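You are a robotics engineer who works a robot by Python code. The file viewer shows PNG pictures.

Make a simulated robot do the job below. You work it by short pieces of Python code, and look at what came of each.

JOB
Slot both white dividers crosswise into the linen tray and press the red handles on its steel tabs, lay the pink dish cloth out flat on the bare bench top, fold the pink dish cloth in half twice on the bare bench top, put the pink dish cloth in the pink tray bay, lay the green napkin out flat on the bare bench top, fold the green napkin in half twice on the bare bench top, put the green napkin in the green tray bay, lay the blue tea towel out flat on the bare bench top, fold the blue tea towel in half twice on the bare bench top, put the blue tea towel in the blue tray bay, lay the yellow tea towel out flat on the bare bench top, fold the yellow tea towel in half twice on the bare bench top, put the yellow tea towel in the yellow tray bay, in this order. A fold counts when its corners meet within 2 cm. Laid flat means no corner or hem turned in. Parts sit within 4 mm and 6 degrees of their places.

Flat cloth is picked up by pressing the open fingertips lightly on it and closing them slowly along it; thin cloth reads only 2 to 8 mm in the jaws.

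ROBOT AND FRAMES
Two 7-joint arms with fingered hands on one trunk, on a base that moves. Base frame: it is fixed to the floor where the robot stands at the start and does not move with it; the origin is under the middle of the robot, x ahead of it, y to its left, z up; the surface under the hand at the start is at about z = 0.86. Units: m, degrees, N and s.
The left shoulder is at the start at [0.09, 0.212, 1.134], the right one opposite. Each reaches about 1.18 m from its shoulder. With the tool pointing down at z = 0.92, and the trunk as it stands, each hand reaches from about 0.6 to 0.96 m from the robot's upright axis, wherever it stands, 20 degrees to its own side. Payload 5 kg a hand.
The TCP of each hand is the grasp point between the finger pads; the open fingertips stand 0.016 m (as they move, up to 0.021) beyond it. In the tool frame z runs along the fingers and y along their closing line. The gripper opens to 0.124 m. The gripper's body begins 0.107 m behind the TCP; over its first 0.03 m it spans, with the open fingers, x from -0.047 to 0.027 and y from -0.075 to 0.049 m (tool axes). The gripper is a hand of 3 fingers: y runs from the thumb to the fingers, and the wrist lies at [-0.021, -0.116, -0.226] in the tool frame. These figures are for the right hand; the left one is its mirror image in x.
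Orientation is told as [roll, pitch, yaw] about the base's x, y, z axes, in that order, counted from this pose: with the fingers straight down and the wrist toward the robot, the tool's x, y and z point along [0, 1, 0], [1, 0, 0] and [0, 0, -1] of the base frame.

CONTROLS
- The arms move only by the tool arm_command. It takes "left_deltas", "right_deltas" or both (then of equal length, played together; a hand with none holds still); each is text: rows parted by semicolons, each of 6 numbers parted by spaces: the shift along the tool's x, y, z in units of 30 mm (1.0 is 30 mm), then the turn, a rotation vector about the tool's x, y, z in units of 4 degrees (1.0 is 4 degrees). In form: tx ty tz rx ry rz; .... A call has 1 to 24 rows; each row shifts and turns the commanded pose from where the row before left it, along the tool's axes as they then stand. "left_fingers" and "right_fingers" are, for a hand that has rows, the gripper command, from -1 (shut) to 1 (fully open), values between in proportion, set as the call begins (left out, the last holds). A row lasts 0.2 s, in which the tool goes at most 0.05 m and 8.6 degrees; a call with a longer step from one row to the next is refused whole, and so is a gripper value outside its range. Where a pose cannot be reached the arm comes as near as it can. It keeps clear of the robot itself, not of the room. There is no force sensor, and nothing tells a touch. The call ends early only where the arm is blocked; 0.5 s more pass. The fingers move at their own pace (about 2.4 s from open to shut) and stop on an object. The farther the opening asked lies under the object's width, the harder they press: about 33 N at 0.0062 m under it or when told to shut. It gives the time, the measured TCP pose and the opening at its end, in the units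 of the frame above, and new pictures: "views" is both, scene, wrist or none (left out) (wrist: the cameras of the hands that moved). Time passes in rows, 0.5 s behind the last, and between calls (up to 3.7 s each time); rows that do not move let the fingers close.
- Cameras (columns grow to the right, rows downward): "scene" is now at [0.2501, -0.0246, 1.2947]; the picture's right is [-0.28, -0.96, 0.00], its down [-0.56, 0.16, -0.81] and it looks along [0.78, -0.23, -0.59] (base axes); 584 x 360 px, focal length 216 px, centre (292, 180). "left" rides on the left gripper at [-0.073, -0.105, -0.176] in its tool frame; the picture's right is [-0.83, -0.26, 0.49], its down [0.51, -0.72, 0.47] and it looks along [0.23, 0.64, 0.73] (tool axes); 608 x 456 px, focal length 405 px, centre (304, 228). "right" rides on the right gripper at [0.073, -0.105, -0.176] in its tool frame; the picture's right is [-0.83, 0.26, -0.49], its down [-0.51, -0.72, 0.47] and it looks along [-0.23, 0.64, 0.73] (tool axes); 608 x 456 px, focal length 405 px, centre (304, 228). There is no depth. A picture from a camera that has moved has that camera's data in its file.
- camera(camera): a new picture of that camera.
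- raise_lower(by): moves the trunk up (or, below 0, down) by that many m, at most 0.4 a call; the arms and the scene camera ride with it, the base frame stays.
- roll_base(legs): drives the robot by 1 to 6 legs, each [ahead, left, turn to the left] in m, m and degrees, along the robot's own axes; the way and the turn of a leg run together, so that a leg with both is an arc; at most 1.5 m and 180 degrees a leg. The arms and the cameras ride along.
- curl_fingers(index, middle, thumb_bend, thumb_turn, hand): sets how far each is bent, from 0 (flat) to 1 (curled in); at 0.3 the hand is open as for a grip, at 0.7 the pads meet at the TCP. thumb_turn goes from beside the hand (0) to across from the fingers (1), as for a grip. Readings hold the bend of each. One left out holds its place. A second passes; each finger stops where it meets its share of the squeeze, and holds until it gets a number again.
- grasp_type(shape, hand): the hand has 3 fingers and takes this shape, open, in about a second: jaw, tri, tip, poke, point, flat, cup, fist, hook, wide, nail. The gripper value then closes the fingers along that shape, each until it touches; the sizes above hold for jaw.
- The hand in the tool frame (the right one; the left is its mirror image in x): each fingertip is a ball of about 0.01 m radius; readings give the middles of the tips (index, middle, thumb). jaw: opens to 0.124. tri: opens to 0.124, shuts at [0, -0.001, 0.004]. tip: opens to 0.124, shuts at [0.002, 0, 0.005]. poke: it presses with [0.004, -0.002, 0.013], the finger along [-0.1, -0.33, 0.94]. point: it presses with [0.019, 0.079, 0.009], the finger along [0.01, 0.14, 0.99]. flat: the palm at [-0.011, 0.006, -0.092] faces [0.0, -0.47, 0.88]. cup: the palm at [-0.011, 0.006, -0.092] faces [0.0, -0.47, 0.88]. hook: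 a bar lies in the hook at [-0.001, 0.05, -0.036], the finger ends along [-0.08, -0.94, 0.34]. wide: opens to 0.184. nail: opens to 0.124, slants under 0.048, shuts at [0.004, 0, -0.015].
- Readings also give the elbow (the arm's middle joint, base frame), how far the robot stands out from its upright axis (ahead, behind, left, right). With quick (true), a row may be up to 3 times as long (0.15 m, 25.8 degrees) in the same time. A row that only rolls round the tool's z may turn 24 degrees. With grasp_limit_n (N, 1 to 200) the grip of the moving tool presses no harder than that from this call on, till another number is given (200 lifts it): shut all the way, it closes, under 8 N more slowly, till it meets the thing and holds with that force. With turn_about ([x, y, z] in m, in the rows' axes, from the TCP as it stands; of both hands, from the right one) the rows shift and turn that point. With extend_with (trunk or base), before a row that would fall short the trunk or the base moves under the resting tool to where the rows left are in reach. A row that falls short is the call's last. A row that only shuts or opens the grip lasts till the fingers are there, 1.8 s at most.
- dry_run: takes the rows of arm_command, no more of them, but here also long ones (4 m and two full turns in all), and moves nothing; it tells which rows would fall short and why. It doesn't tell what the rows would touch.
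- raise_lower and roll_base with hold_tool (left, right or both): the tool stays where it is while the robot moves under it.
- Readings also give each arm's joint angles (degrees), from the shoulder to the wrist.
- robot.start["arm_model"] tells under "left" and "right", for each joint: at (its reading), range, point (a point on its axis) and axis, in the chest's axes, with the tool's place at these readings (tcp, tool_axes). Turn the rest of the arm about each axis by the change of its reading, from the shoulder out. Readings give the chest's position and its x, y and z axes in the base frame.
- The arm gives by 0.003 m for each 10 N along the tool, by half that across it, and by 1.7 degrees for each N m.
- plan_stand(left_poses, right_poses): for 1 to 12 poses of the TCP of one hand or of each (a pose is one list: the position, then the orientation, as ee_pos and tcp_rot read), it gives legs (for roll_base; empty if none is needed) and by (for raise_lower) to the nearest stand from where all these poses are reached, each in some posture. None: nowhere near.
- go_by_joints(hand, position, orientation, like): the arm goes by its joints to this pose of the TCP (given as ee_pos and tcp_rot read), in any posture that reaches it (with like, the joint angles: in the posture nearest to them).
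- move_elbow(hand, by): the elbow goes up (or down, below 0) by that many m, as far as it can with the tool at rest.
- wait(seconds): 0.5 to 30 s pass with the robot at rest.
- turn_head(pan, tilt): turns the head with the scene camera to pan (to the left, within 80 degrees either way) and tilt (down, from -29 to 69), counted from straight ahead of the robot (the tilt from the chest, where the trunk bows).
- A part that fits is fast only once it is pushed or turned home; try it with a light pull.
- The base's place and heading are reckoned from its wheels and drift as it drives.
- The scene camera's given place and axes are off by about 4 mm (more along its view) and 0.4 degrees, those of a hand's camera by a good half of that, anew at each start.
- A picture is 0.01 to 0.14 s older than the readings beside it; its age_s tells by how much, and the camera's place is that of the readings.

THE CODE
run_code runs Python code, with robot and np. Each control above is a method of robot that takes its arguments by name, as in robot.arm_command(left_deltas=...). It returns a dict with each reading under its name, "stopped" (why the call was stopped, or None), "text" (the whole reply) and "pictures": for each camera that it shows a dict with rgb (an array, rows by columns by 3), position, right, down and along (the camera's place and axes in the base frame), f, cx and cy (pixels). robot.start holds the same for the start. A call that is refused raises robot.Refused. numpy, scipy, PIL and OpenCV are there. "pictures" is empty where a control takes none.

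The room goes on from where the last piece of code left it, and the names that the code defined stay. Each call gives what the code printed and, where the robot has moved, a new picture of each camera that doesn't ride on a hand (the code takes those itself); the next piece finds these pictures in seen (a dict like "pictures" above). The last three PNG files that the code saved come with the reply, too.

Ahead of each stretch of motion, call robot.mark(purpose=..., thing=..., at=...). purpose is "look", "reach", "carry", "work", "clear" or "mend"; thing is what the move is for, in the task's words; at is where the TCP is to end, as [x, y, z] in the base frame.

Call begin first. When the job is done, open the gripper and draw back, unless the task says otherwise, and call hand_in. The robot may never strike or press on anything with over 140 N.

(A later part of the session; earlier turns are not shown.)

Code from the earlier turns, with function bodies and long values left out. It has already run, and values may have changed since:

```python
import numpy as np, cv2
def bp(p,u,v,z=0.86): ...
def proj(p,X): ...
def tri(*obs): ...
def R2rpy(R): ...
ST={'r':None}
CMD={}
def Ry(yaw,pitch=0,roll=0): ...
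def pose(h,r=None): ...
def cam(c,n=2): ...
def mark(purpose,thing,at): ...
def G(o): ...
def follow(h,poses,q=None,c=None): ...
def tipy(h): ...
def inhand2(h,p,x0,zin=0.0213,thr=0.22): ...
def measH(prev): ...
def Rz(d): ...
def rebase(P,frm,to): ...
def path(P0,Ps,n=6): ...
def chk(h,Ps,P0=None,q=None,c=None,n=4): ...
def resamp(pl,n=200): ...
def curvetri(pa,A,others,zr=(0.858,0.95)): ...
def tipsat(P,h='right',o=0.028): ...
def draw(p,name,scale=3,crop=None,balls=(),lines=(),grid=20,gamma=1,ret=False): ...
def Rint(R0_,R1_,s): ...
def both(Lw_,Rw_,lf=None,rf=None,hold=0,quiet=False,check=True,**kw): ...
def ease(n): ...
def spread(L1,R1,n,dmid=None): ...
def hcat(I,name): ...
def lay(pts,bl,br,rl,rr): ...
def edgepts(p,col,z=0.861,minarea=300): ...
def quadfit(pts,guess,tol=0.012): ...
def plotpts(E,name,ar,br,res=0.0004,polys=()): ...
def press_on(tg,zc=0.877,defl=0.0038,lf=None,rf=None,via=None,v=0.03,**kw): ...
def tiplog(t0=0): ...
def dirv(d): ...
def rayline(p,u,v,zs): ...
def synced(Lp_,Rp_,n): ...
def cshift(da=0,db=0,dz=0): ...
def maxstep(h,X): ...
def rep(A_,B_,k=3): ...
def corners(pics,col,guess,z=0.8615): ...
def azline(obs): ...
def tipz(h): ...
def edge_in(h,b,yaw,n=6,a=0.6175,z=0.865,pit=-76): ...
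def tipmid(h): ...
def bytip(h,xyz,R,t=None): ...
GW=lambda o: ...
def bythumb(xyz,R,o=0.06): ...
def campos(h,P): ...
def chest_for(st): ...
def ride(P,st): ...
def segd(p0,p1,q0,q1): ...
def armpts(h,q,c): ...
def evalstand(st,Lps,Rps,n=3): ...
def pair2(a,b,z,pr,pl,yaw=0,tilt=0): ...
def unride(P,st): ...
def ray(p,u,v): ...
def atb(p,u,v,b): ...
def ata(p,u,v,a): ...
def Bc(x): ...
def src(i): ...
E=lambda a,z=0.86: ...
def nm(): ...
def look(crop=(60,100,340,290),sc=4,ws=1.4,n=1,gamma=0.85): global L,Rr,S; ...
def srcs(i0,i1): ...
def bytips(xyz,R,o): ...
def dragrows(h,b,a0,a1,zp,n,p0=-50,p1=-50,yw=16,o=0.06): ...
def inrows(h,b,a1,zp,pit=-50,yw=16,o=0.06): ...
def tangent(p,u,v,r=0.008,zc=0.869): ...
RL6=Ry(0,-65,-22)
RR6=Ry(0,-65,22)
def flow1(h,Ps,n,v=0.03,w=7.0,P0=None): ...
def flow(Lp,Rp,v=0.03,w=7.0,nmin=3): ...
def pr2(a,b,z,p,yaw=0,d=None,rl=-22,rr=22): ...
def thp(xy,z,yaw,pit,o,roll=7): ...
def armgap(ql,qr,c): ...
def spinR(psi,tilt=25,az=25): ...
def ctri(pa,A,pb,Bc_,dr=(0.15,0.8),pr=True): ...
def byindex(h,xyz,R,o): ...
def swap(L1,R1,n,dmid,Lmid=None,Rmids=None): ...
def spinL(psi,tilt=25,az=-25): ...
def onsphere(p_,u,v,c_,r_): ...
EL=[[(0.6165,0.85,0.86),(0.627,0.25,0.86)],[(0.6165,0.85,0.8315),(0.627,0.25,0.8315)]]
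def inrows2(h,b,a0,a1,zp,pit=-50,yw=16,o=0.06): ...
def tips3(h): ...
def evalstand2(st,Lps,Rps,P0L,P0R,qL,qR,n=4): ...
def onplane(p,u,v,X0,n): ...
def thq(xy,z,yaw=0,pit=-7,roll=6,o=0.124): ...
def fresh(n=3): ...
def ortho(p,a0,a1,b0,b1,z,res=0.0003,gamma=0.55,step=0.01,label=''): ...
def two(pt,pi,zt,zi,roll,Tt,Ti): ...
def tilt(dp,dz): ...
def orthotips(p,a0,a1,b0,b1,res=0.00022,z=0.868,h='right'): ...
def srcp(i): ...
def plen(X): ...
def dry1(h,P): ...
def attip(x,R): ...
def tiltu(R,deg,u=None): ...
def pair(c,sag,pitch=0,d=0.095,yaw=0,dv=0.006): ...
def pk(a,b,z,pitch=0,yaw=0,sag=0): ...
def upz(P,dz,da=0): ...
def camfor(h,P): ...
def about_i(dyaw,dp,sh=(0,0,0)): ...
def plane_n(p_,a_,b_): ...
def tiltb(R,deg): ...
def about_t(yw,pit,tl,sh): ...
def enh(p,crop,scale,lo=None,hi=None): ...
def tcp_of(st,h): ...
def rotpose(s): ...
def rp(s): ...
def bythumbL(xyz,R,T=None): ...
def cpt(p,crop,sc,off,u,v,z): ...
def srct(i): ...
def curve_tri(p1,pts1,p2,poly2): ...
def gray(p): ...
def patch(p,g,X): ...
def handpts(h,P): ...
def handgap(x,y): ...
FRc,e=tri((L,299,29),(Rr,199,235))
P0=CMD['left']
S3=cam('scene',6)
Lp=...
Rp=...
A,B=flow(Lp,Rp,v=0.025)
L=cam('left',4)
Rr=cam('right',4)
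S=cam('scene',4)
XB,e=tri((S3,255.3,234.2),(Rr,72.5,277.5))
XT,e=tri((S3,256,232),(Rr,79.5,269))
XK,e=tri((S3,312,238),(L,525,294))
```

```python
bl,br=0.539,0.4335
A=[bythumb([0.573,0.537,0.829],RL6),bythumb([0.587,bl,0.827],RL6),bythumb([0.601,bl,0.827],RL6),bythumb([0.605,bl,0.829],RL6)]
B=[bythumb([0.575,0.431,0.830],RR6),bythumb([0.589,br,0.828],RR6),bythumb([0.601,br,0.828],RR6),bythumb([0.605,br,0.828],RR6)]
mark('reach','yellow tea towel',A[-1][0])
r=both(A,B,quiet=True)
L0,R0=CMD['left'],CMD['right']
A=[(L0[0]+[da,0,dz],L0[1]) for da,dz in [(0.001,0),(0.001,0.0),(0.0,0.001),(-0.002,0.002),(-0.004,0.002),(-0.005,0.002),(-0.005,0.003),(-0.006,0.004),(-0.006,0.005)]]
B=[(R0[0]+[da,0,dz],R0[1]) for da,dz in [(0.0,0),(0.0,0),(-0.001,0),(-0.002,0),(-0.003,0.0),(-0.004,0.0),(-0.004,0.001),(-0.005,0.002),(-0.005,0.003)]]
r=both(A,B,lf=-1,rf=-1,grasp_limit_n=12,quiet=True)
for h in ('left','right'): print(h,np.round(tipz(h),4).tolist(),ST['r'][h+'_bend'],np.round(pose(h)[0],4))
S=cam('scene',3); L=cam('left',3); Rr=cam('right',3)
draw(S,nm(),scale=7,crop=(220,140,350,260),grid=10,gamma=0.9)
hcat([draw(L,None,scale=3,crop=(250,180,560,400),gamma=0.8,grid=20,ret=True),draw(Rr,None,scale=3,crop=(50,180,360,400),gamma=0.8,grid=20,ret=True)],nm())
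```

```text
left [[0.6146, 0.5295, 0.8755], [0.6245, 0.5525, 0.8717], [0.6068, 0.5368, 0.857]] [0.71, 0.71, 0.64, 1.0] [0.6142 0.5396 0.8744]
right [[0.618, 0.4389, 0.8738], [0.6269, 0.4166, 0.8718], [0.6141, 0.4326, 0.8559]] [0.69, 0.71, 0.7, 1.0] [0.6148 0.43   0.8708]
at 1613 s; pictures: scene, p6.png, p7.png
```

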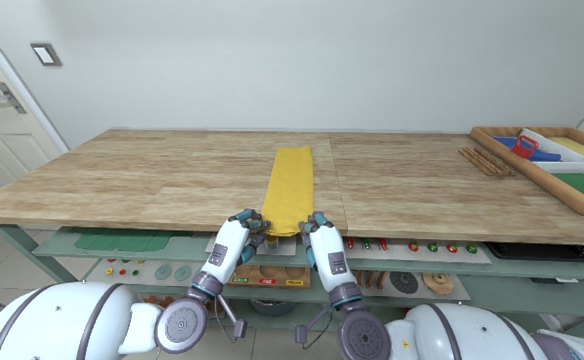

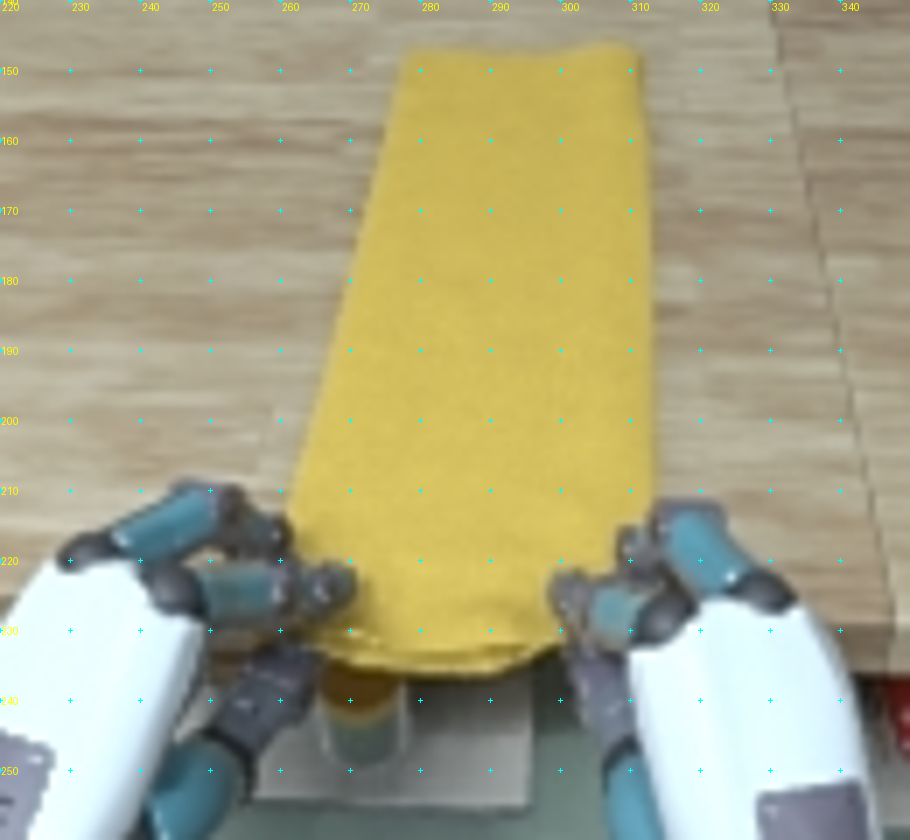

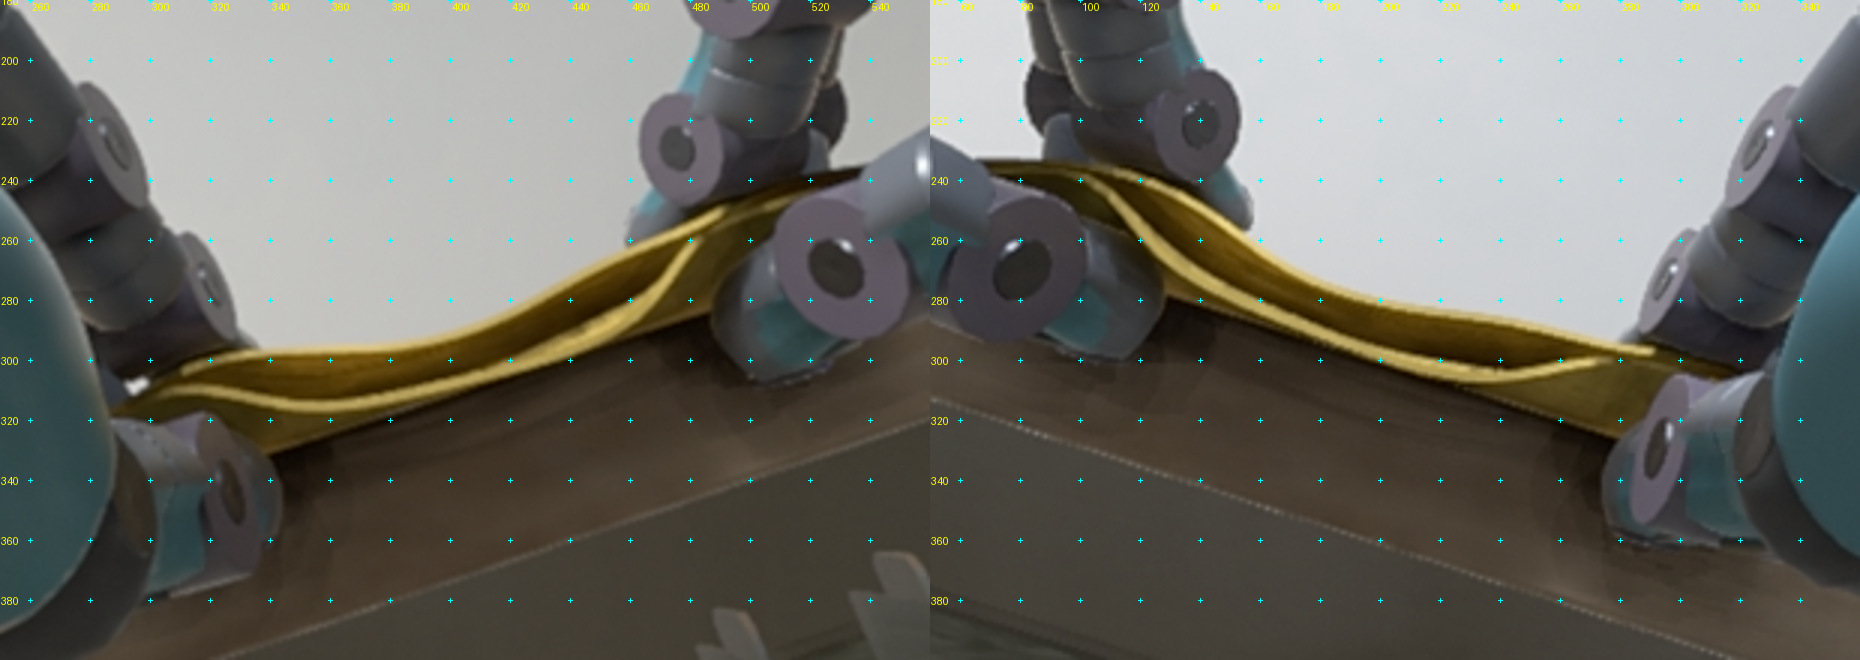

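```python
DB=CMD['left'][0][1]-CMD['right'][0][1]; bm=(CMD['left'][0][1]+CMD['right'][0][1])/2; print(DB,bm)
Ws=[pr2(0.622,bm,0.905,-64),pr2(0.655,bm,0.95,-58),pr2(0.683,bm,1.02,-42),pr2(0.695,bm,1.092,-27),pr2(0.75,bm+0.001,1.097,-17),pr2(0.812,bm+0.001,1.055,-6),pr2(0.88,bm+0.002,0.995,5),pr2(0.930,bm+0.002,0.958,13)]
A,B=flow([w[0] for w in Ws],[w[1] for w in Ws],v=0.026); print(len(A))
mark('work','yellow tea towel',[0.98,bm-0.05,0.902])
r=both(A,B)
S=cam('scene',3); L=cam('left',3); Rr=cam('right',3)
draw(S,nm(),scale=7,crop=(230,110,360,220),grid=10,gamma=0.9)
hcat([ortho(L,0.86,1.08,0.38,0.60,0.865,res=0.00028,step=0.02,gamma=1),ortho(Rr,0.86,1.08,0.38,0.60,0.865,res=0.00028,step=0.02,gamma=1)],nm())
```

```text
0.10774763956049555 0.48625000000000007
25
t 1620.6 stopped: None base [-0.0186  0.4221 -0.    ] chest z 1.1473
  left [0.9301 0.5408 0.9583] [-21.9  12.7   0. ] open 0.0 elb [0.49 0.88 1.15] q [126  35 -88  71  90 -62  46] err [ 0.1 -1.4  0.3]
  right [0.9323 0.4331 0.957 ] [21.8 13.1  0.1] open 0.0 elb [0.52 0.06 1.08] q [116  22 -70  68  73 -72  52] err [ 2.3 -1.2 -1. ]
at 1621 s; pictures: scene, p8.png, p9.png
```

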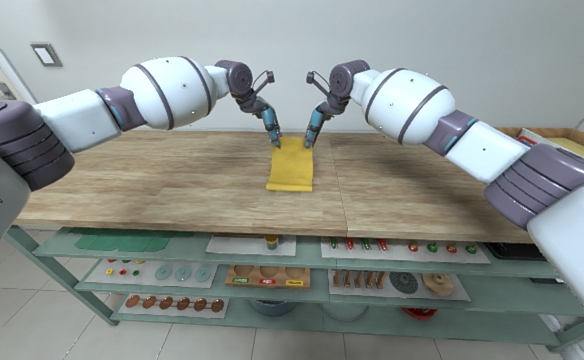

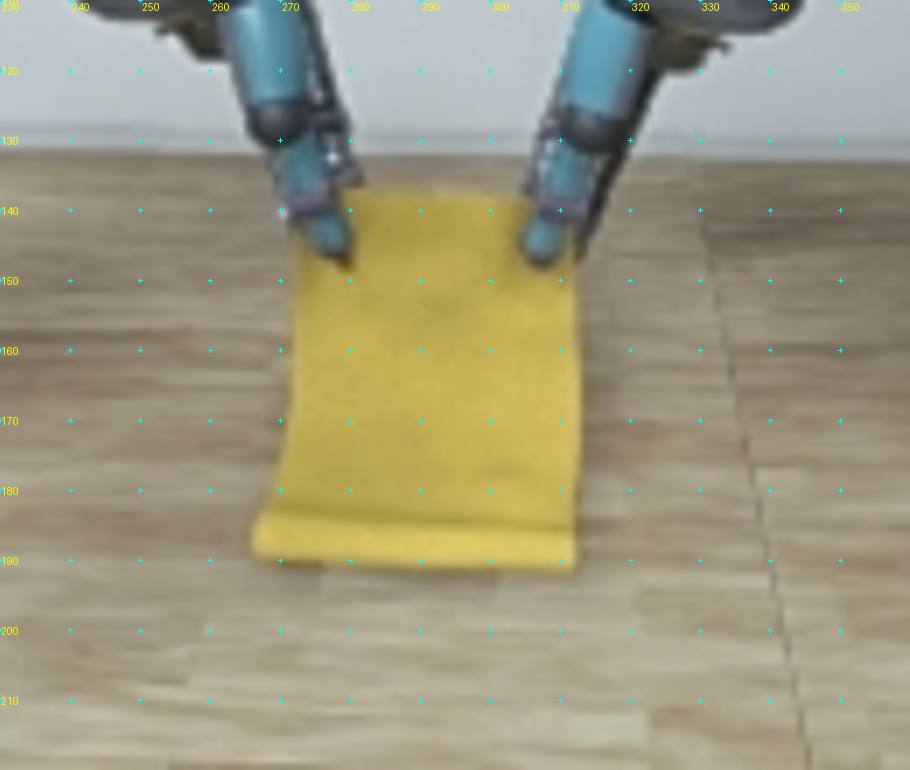

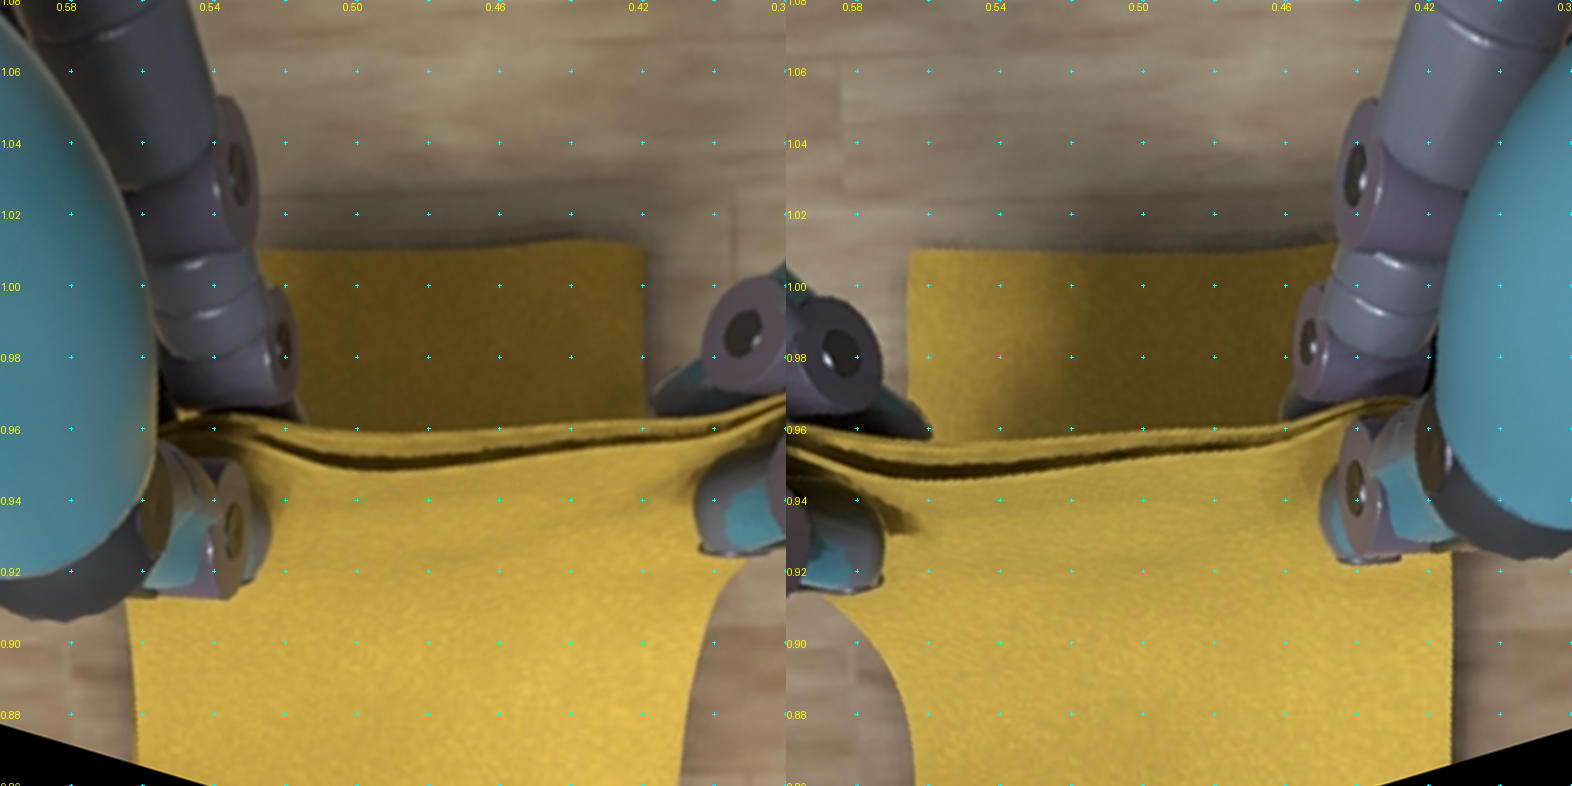

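```python
Ws=[pr2(0.954,0.4915,0.928,19,0),pr2(0.967,0.4935,0.907,22,0)]
A,B=flow([w[0] for w in Ws],[w[1] for w in Ws],v=0.02); print(len(A))
r=both(A,B)
S=cam('scene',4); L=cam('left',3); Rr=cam('right',3)
draw(S,nm(),scale=10,crop=(250,125,340,200),grid=10,gamma=0.9)
hcat([ortho(L,0.88,1.06,0.38,0.60,0.865,res=0.00026,step=0.02,gamma=0.9),ortho(Rr,0.88,1.06,0.38,0.60,0.865,res=0.00026,step=0.02,gamma=0.9)],nm())
```

```text
5
t 1622.1 stopped: None base [-0.0186  0.4222 -0.    ] chest z 1.1473
  left [0.9672 0.5479 0.9046] [-22.   22.   -0.1] open 0.0 elb [0.52 0.8  1.13] q [122  25 -86  50  97 -69  34] err [ 0.2  0.5 -2.4]
  right [0.9697 0.4401 0.9042] [22.  22.3 -0.1] open 0.0 elb [0.54 0.14 1.08] q [116  12 -68  45  77 -75  41] err [ 2.7  0.5 -2.8]
at 1622 s; pictures: scene, p10.png, p11.png
```

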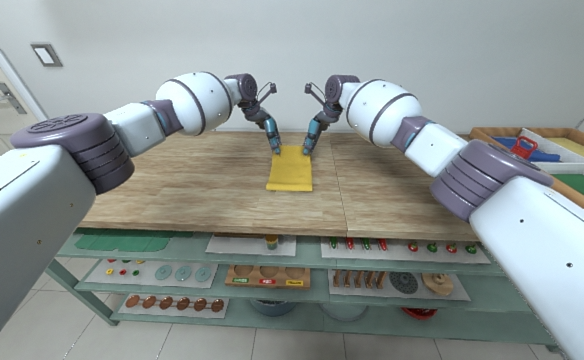

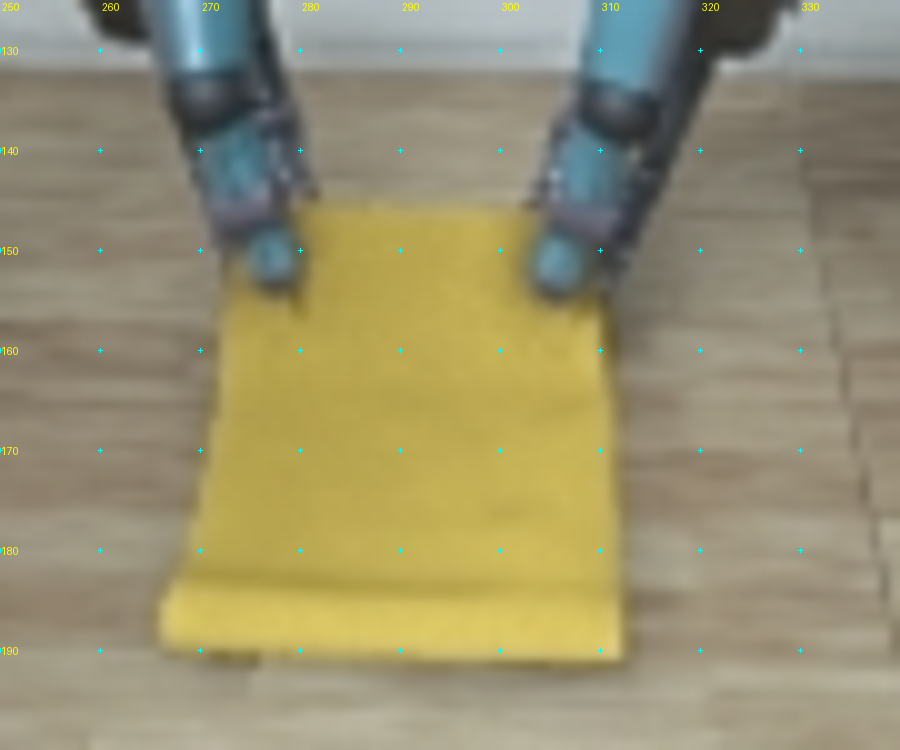

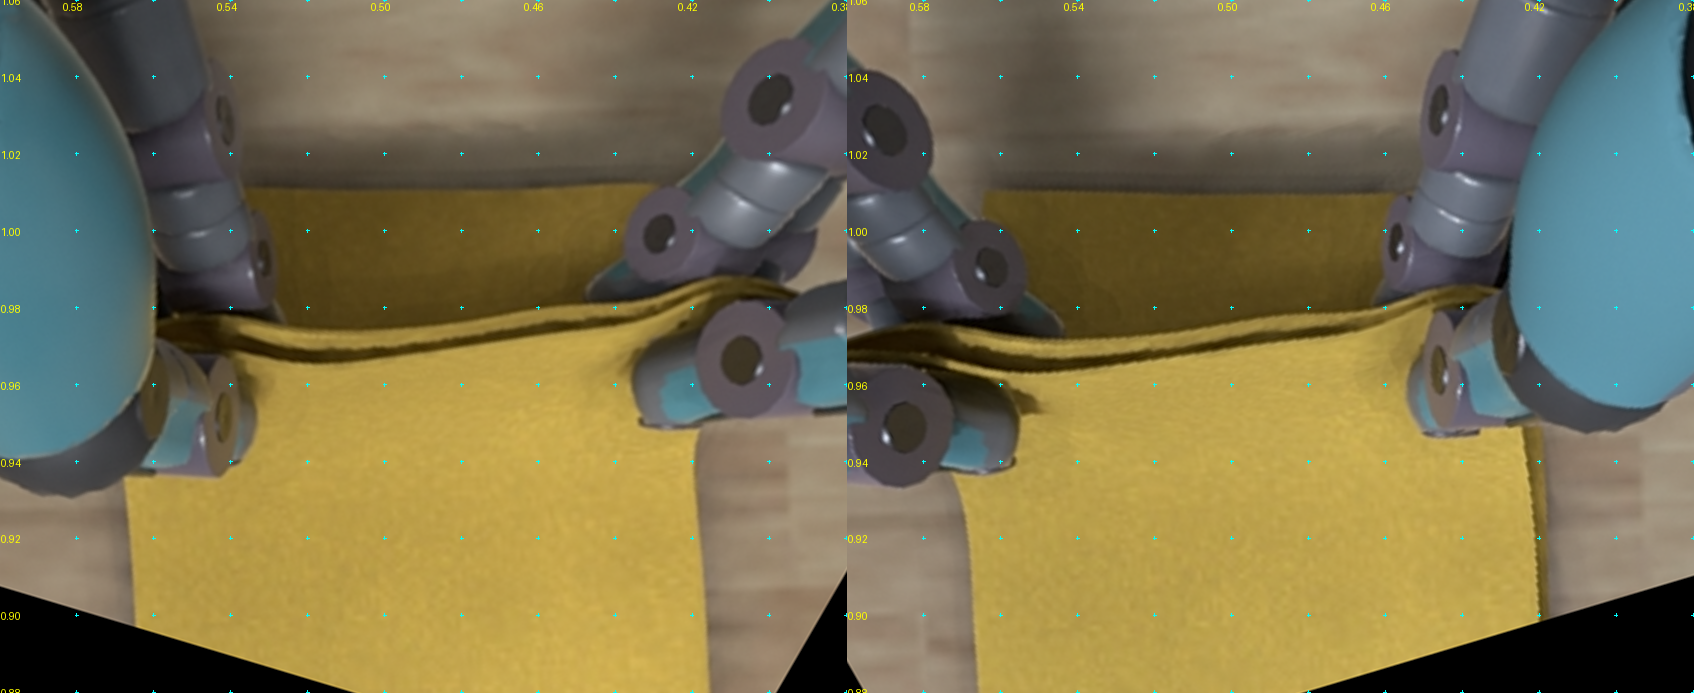

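```python
L0,R0=CMD['left'],CMD['right']
A=[(L0[0]+np.array([0.009,-0.003,-0.003])*s,Ry(0,22-1*s,-22)) for s in (0.55,1)]
B=[(R0[0]+np.array([0.004,-0.004,-0.002])*s,Ry(0,22-2*s,22)) for s in (0.55,1)]
r=both(A,B,quiet=True)
mark('clear','yellow tea towel',[0.967,0.408,0.96])
L0,R0=CMD['left'],CMD['right']
seq=[((0,0,0),20),((0,0,0),20),((0,0,0),19),((0,0,0.001),17),((0,0,0.002),15),((0.002,0.001,0.005),13),((0.004,0.006,0.016),11),((0.003,0.016,0.034),8),((-0.004,0.028,0.056),4)]
r=both([(L0[0]+np.array(d),Ry(0,p,-22)) for d,p in seq],[(R0[0]+np.array(d)*[1,-1,1],Ry(0,p,22)) for d,p in seq],lf=GW(0.085),rf=G(0.085))
S=cam('scene',4); L=cam('left',5); Rr=cam('right',5)
draw(S,nm(),scale=10,crop=(250,125,340,200),grid=10,gamma=0.9)
hcat([ortho(L,0.92,1.05,0.39,0.60,0.868,res=0.00022,step=0.01,gamma=1),ortho(Rr,0.92,1.05,0.39,0.60,0.868,res=0.00022,step=0.01,gamma=1)],nm())
```

```text
t 1626.2 stopped: None base [-0.0186  0.4221 -0.    ] chest z 1.1462
  left [0.9676 0.5693 0.9612] [-22.2   4.   -0.1] open 0.0841 elb [0.48 0.89 1.15] q [126  36 -89  70  87 -54  42] err [-4.4 -3.   1.2]
  right [0.9675 0.4039 0.9607] [21.9  4.   0. ] open 0.0831 elb [0.52 0.04 1.09] q [116  25 -71  68  69 -64  50] err [ 0.5 -3.7 -0.3]
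at 1626 s; pictures: scene, p12.png, p13.png
```

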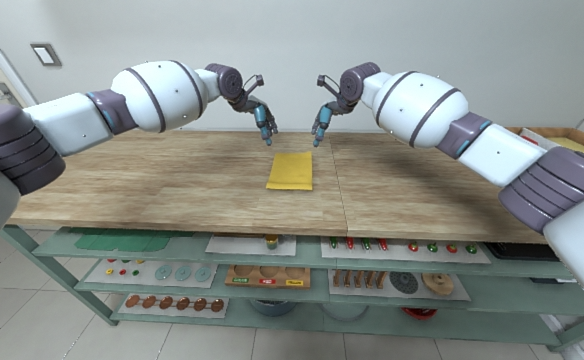

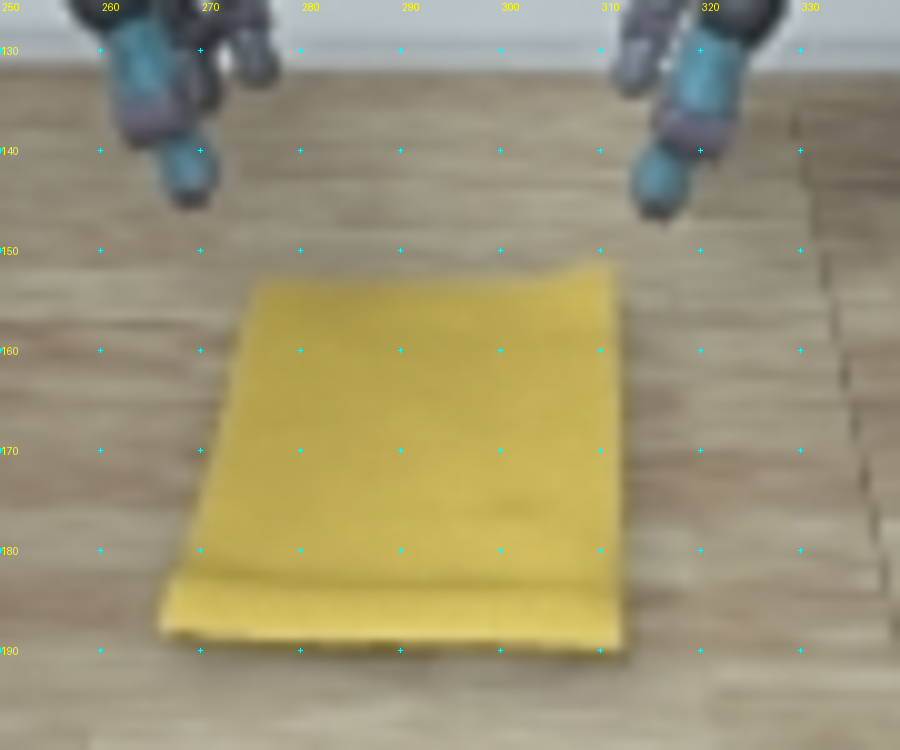

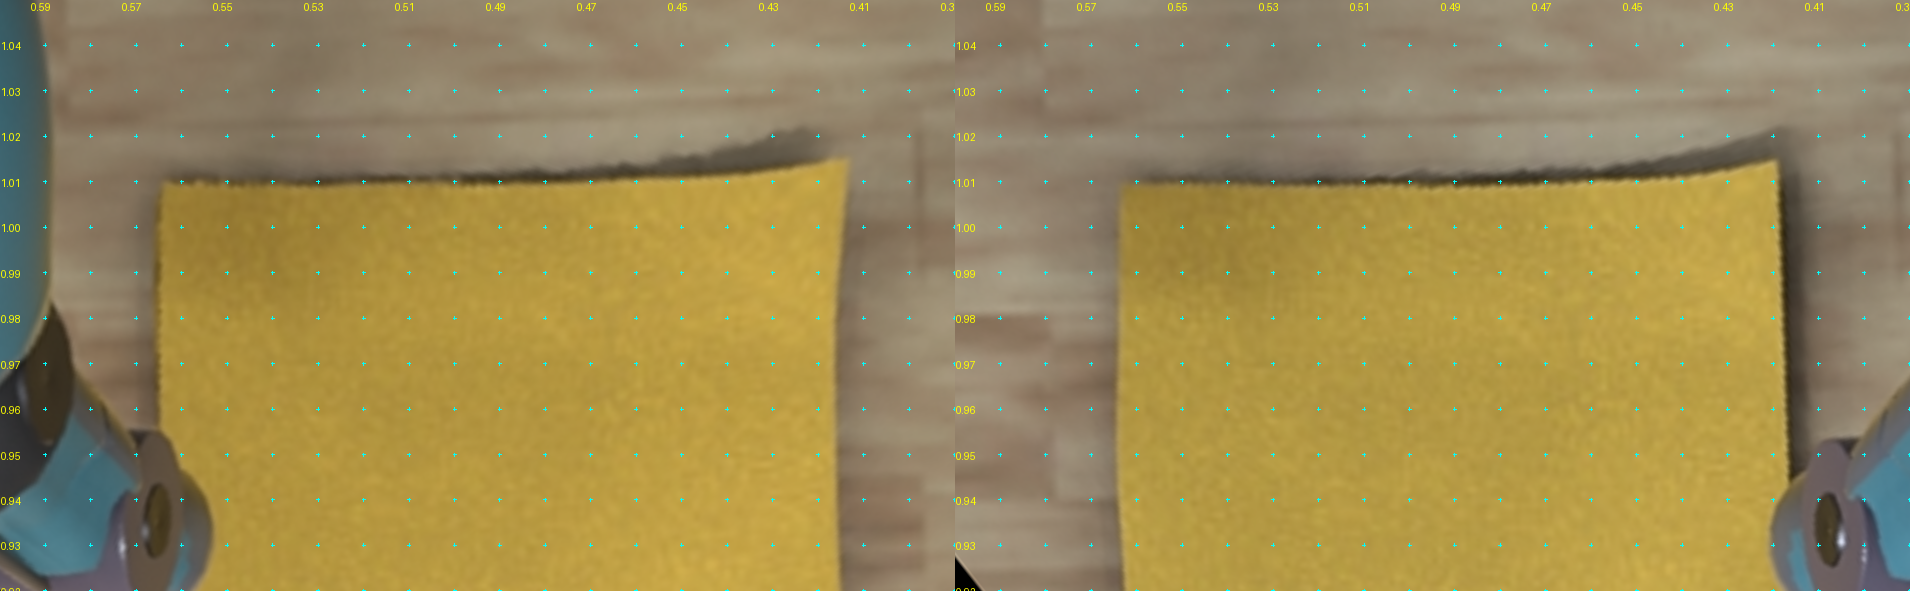

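```python
def otri(p1,X1,p2,X2,z): 
    return tri((p1,*proj(p1,np.r_[X1,z])),(p2,*proj(p2,np.r_[X2,z])))
Kt=otri(L,(1.0152,0.4132),Rr,(1.0147,0.4192),0.868); Ct=otri(L,(1.0100,0.5642),Rr,(1.0098,0.5637),0.868); print(Kt,Ct)
print(tri((S,311.3,151.3),(Rr,*proj(Rr,np.array([1.0147,0.4192,0.868])))),tri((S,275.5,153.3),(L,*proj(L,np.array([1.01,0.5642,0.868])))))
nL=tangent(S,266.3,188.2,0.008,0.869); nR=tangent(S,312.3,190,0.008,0.869); print(nL,nR)
u,v=proj(L,np.array([1.008,0.562,0.87])); u2,v2=proj(Rr,np.array([1.008,0.42,0.875]))
hcat([enh(L,(int(u-35),int(v-30),int(u+45),int(v+50)),9),enh(Rr,(int(u2-45),int(v2-30),int(u2+35),int(v2+50)),9)],nm())
```

```text
(array([1.0103, 0.4188, 0.8779]), [array([0.1, 0.3]), array([ 0.1, -0.3])]) (array([1.0103, 0.5642, 0.8671]), [array([0. , 0.1]), array([ 0.1, -0.1])])
(array([1.0096, 0.4188, 0.8788]), [array([0., 0.]), array([-0.,  0.])]) (array([1.0119, 0.5647, 0.8634]), [array([ 0.2, -0. ]), array([-0.7,  0.4])])
[0.777  0.5628] [0.7778 0.4133]
at 1626 s; pictures: p14.png
```

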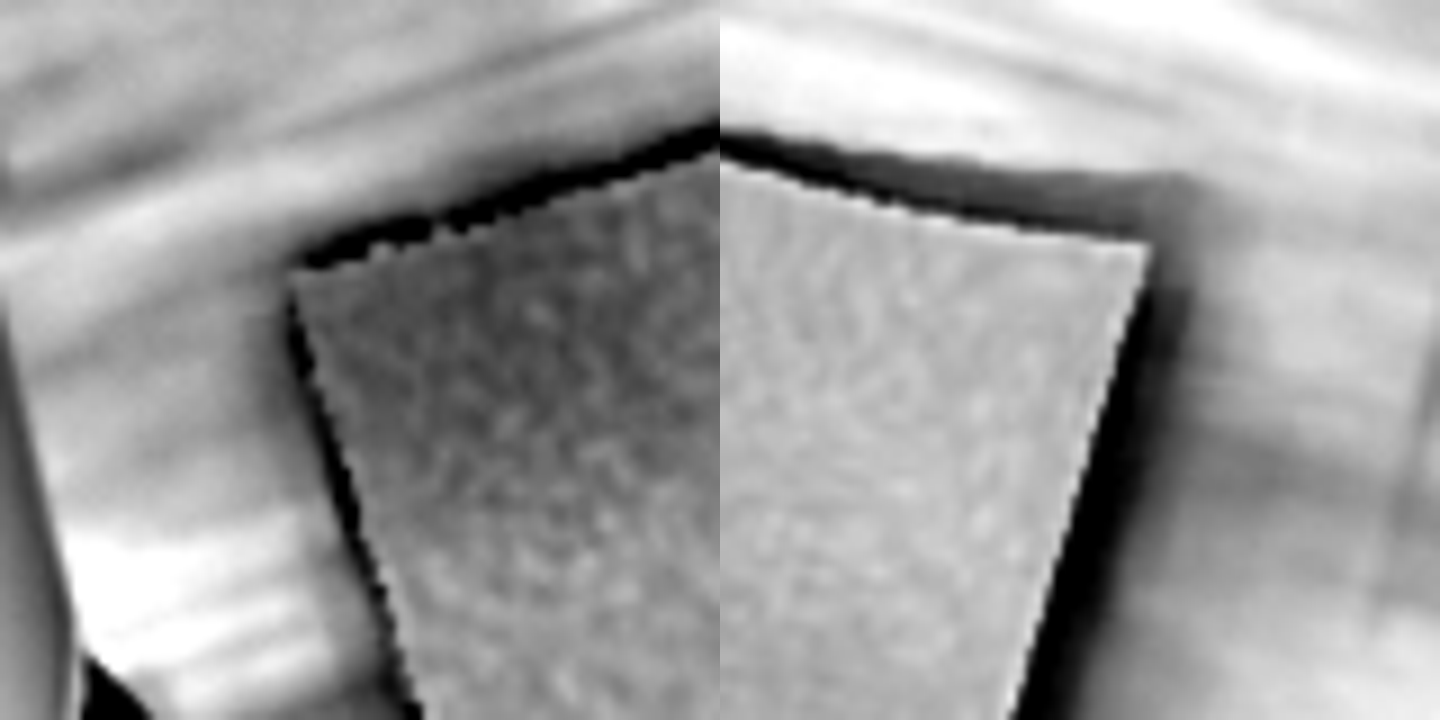

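```python
y0=-102; T1=np.array([0.893,0.491,0.900]); Rl=Ry(y0,-0.6,0)
P0=CMD['left']; n=17
Rp=[(np.array([0.80,0.28,0.985]),Ry(0,-18,22)),(np.array([0.635,0.22,0.925]),Ry(0,-48,22))]
_,B=synced(None,Rp,n)
A=[(P0[0]*(1-s)+T1*s+[0,0,0.02*np.sin(np.pi*s)],Rint(P0[1],Rl,s)) for s in ease(n)]
zp=0.8745
def rotpose(s):
    c=np.array([T1[0]+(0.765-T1[0])*min(1,(s*1.25))**0.9,T1[1]+(0.478-T1[1])*s,zp]); return (c,Ry(y0+180*s,-0.6,0))
FL=follow('left',A+[rotpose(s) for s in ease(26)]); print(maxstep('left',A),'err',max(x[1] for x in FL),min(handgap(x,y) for x,y in zip(A,B)))
mark('reach','yellow tea towel',[T1[0],T1[1],zp])
r=both(A,B,lf=GW(0.08),rf=G(0.06),quiet=True)
if r is not None:
    print(np.round(tipz('left'),4).tolist())
    mark('work','yellow tea towel',[0.718,0.478,zp])
    r=both([(np.r_[T1[:2],0.886],Rl),(np.r_[T1[:2],zp+0.002],Rl),(np.r_[T1[:2],zp],Rl)]+[rotpose(s*0.5) for s in ease(15)],None)
    print(np.round(tipz('left'),4).tolist())
    S=cam('scene',4); L=cam('left',3); Rr=cam('right',3)
    draw(S,nm(),scale=8,crop=(230,150,350,235),grid=10,gamma=0.9)
    hcat([draw(L,None,scale=1.4,gamma=0.9,grid=40,ret=True),draw(Rr,None,scale=1.4,gamma=0.9,grid=40,ret=True)],nm())
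```

```text
(np.float64(0.01), np.float64(7.7)) err 4.2867563766586706e-05 0.17172177575811484
[[0.8736, 0.4433, 0.8944], [0.8983, 0.4378, 0.8938], [0.9029, 0.5394, 0.8948]]
t 1634.9 stopped: None base [-0.0186  0.4221 -0.    ] chest z 1.1451
  left [0.8099 0.4853 0.8786] [  0.2  -0.5 -12.4] open 0.0591 elb [0.47 0.91 1.11] q [120  39 -89 102  56 -67  57] err [0.7 0.8 4.1]
  right [0.6362 0.2174 0.9256] [ 22. -48.  -0.] open 0.06 elb [ 0.17 -0.25  1.04] q [ 71  78 -60 140 -27 -43 112] err [ 1.2 -2.6  0.6]
[[0.8459, 0.4678, 0.8741], [0.8509, 0.4912, 0.8741], [0.7713, 0.4969, 0.8759]]
at 1635 s; pictures: scene, p15.png, p16.png
```

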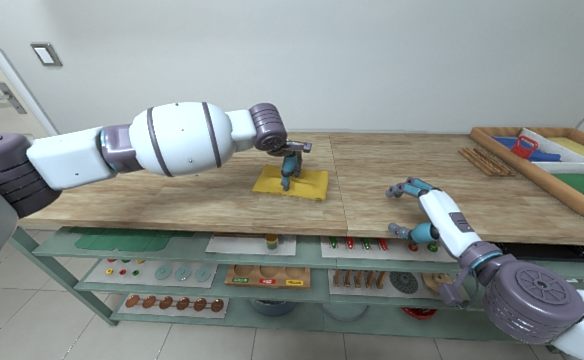

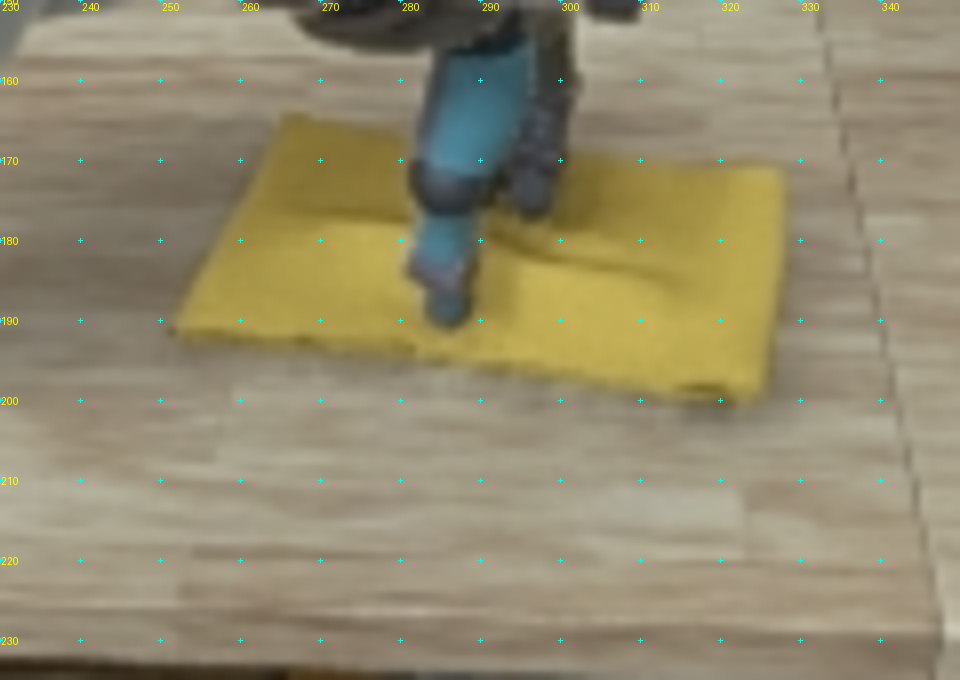

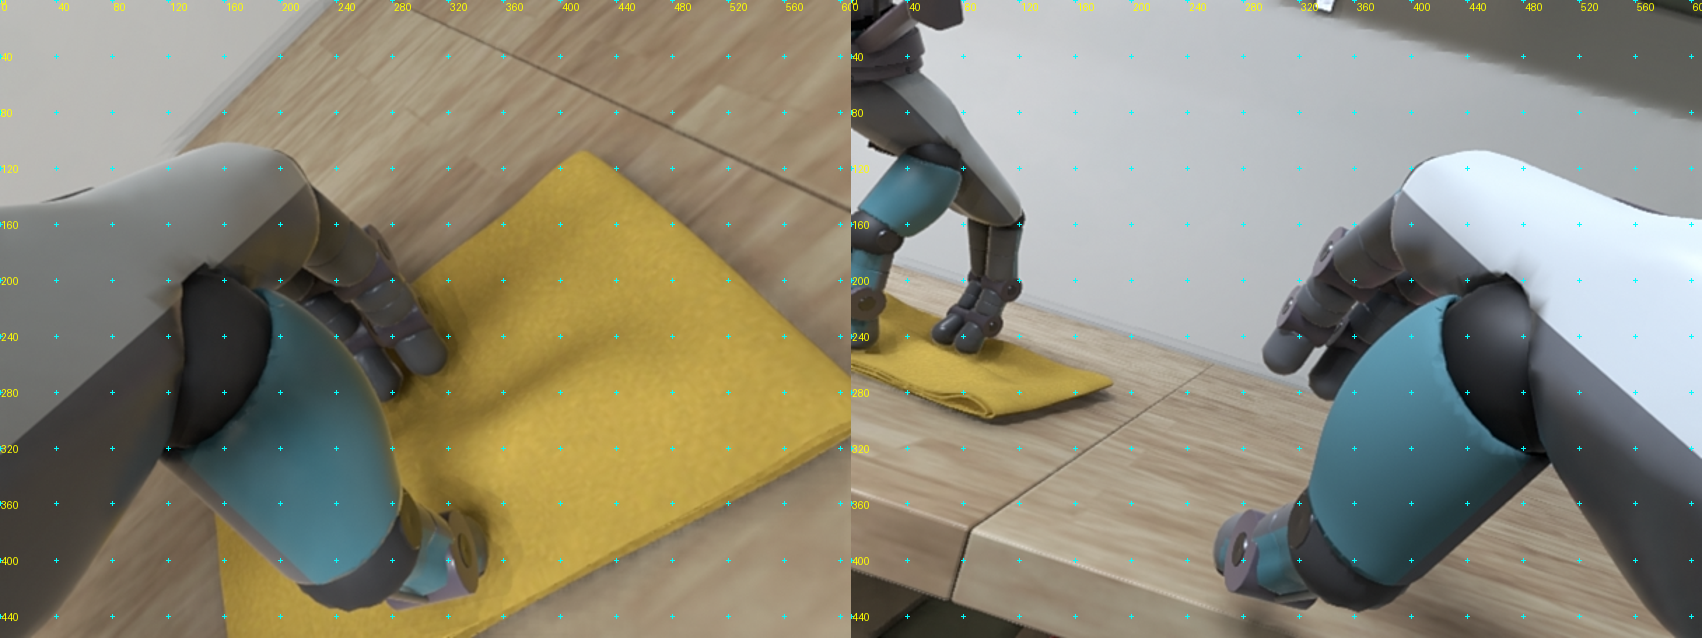

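```python
N1=bp(S,251.3,191.7,0.864); N2=bp(S,325,200,0.864); F1=bp(S,265.5,164.3,0.878); F2=bp(S,328,171,0.874)
print(np.round([N1,N2,F1,F2],4)); ax=np.degrees(np.arctan2(N1[1]-N2[1],N1[0]-N2[0])); print('axis',ax)
E1,E2=bp(L,345,455,0.863),bp(L,606,312,0.863); ax2=np.degrees(np.arctan2(E1[1]-E2[1],E1[0]-E2[0])); print('axis2',ax2,np.round([E1,E2],4),np.round(bp(L,417,107,0.872),4))
print(ST['r']['left_fingertips'],ST['r']['left_bend'])
hcat([enh(S,(240,155,340,210),9),enh(Rr,(0,200,200,320),5)],nm())
```

```text
[[0.7566 0.607  0.864 ]
 [0.7327 0.3752 0.864 ]
 [0.9005 0.586  0.878 ]
 [0.877  0.3591 0.874 ]]
axis 84.12459281182477
axis2 81.63758192153873 [[0.7493 0.5071 0.863 ]
 [0.7314 0.3858 0.863 ]] [0.8769 0.3607 0.872 ]
[[-0.0094, 0.0389, 0.0048], [0.0145, 0.0388, 0.0049], [0.003, -0.0402, 0.0024]] [0.51, 0.51, 0.5, 1.0]
at 1635 s; pictures: p17.png
```

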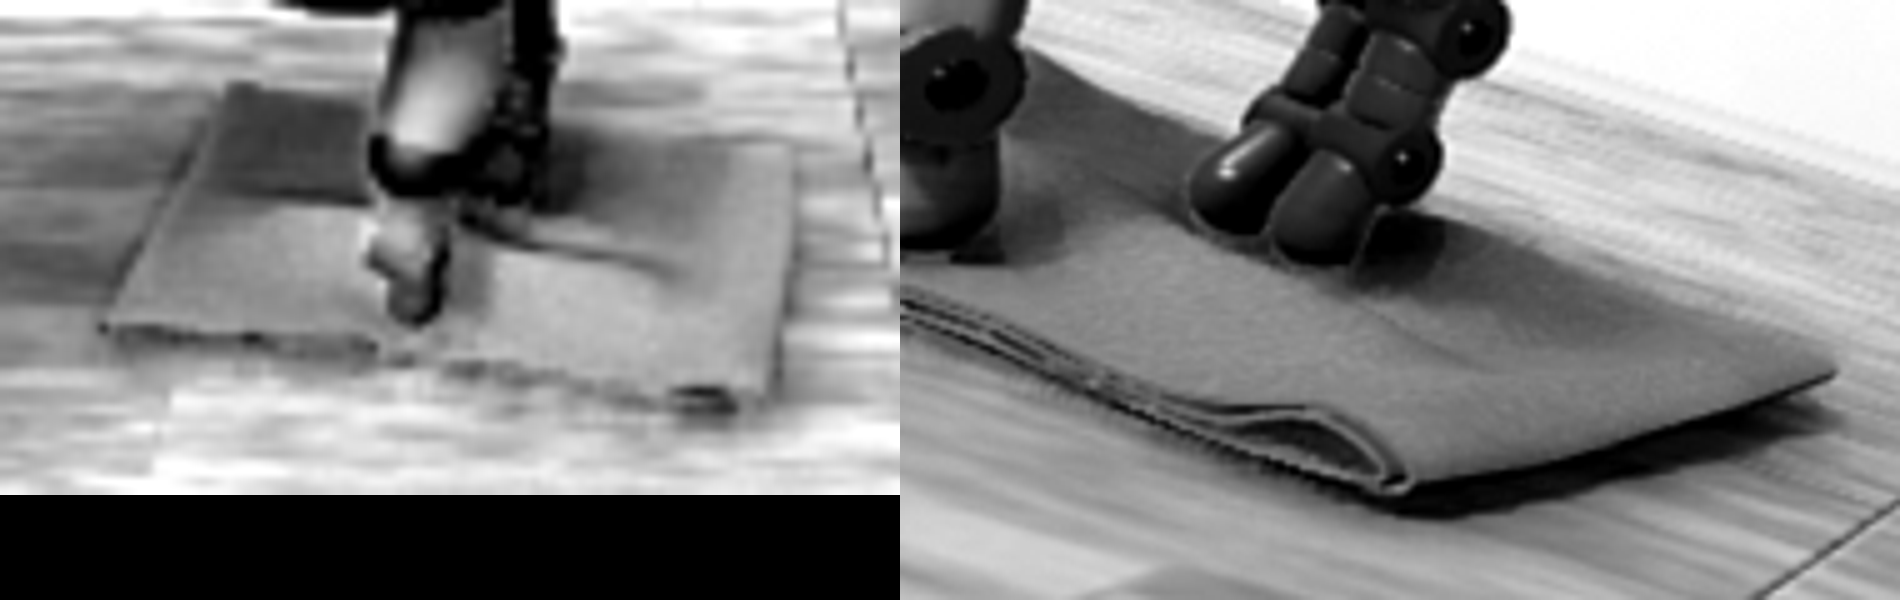

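```python
p=CMD['left'][0].copy(); yA=-12; rem=100.5; end=np.array([0.721,0.474])
def rp(s):
    f=min(1,s); g=max(0,(s-0.6)/0.6)
    return (np.array([p[0]+(0.765-p[0])*min(1,s/0.6)+(end[0]-0.765)*g**1.6,p[1]+(end[1]-p[1])*f,zp+0.0007]),Ry(yA+rem*f,-0.6,0))
A=[rp(s*1.2) for s in ease(21)]; rep(A,None,6)
mark('work','yellow tea towel',A[-1][0])
r=both(A,None)
print(np.round(tipz('left'),4).tolist())
S=cam('scene',4); L=cam('left',3); Rr=cam('right',3)
draw(S,nm(),scale=8,crop=(230,160,350,255),grid=10,gamma=0.9,lines=EL)
hcat([draw(L,None,scale=1.4,gamma=0.9,grid=40,ret=True),draw(Rr,None,scale=1.4,gamma=0.9,grid=40,ret=True)],nm())
```

```text
left step (np.float64(0.005), np.float64(7.2)) [[120, 38, -89, 102, 54, -69, 62], [120, 32, -89, 104, 49, -93, 94], [123, 23, -93, 95, 62, -114, 133], [130, 19, -103, 91, 83, -114, 158], [130, 19, -103, 93, 83, -114, 159]] e 0.0002
t 1640.1 stopped: None base [-0.0186  0.4221 -0.    ] chest z 1.1425
  left [0.7218 0.474  0.879 ] [-0.3 -0.4 88.4] open 0.0409 elb [0.53 0.74 1.24] q [ 139   17 -113   93   91 -106  160] err [ 0.8 -0.   3.8]
  right [0.6364 0.2172 0.9255] [ 22.  -48.   -0.1] open 0.06 elb [ 0.16 -0.25  1.04] q [ 71  78 -60 140 -26 -43 111] err [ 1.4 -2.8  0.5]
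[[0.7317, 0.5025, 0.8732], [0.7082, 0.5038, 0.8742], [0.7233, 0.4429, 0.8758]]
at 1640 s; pictures: scene, p18.png, p19.png
```

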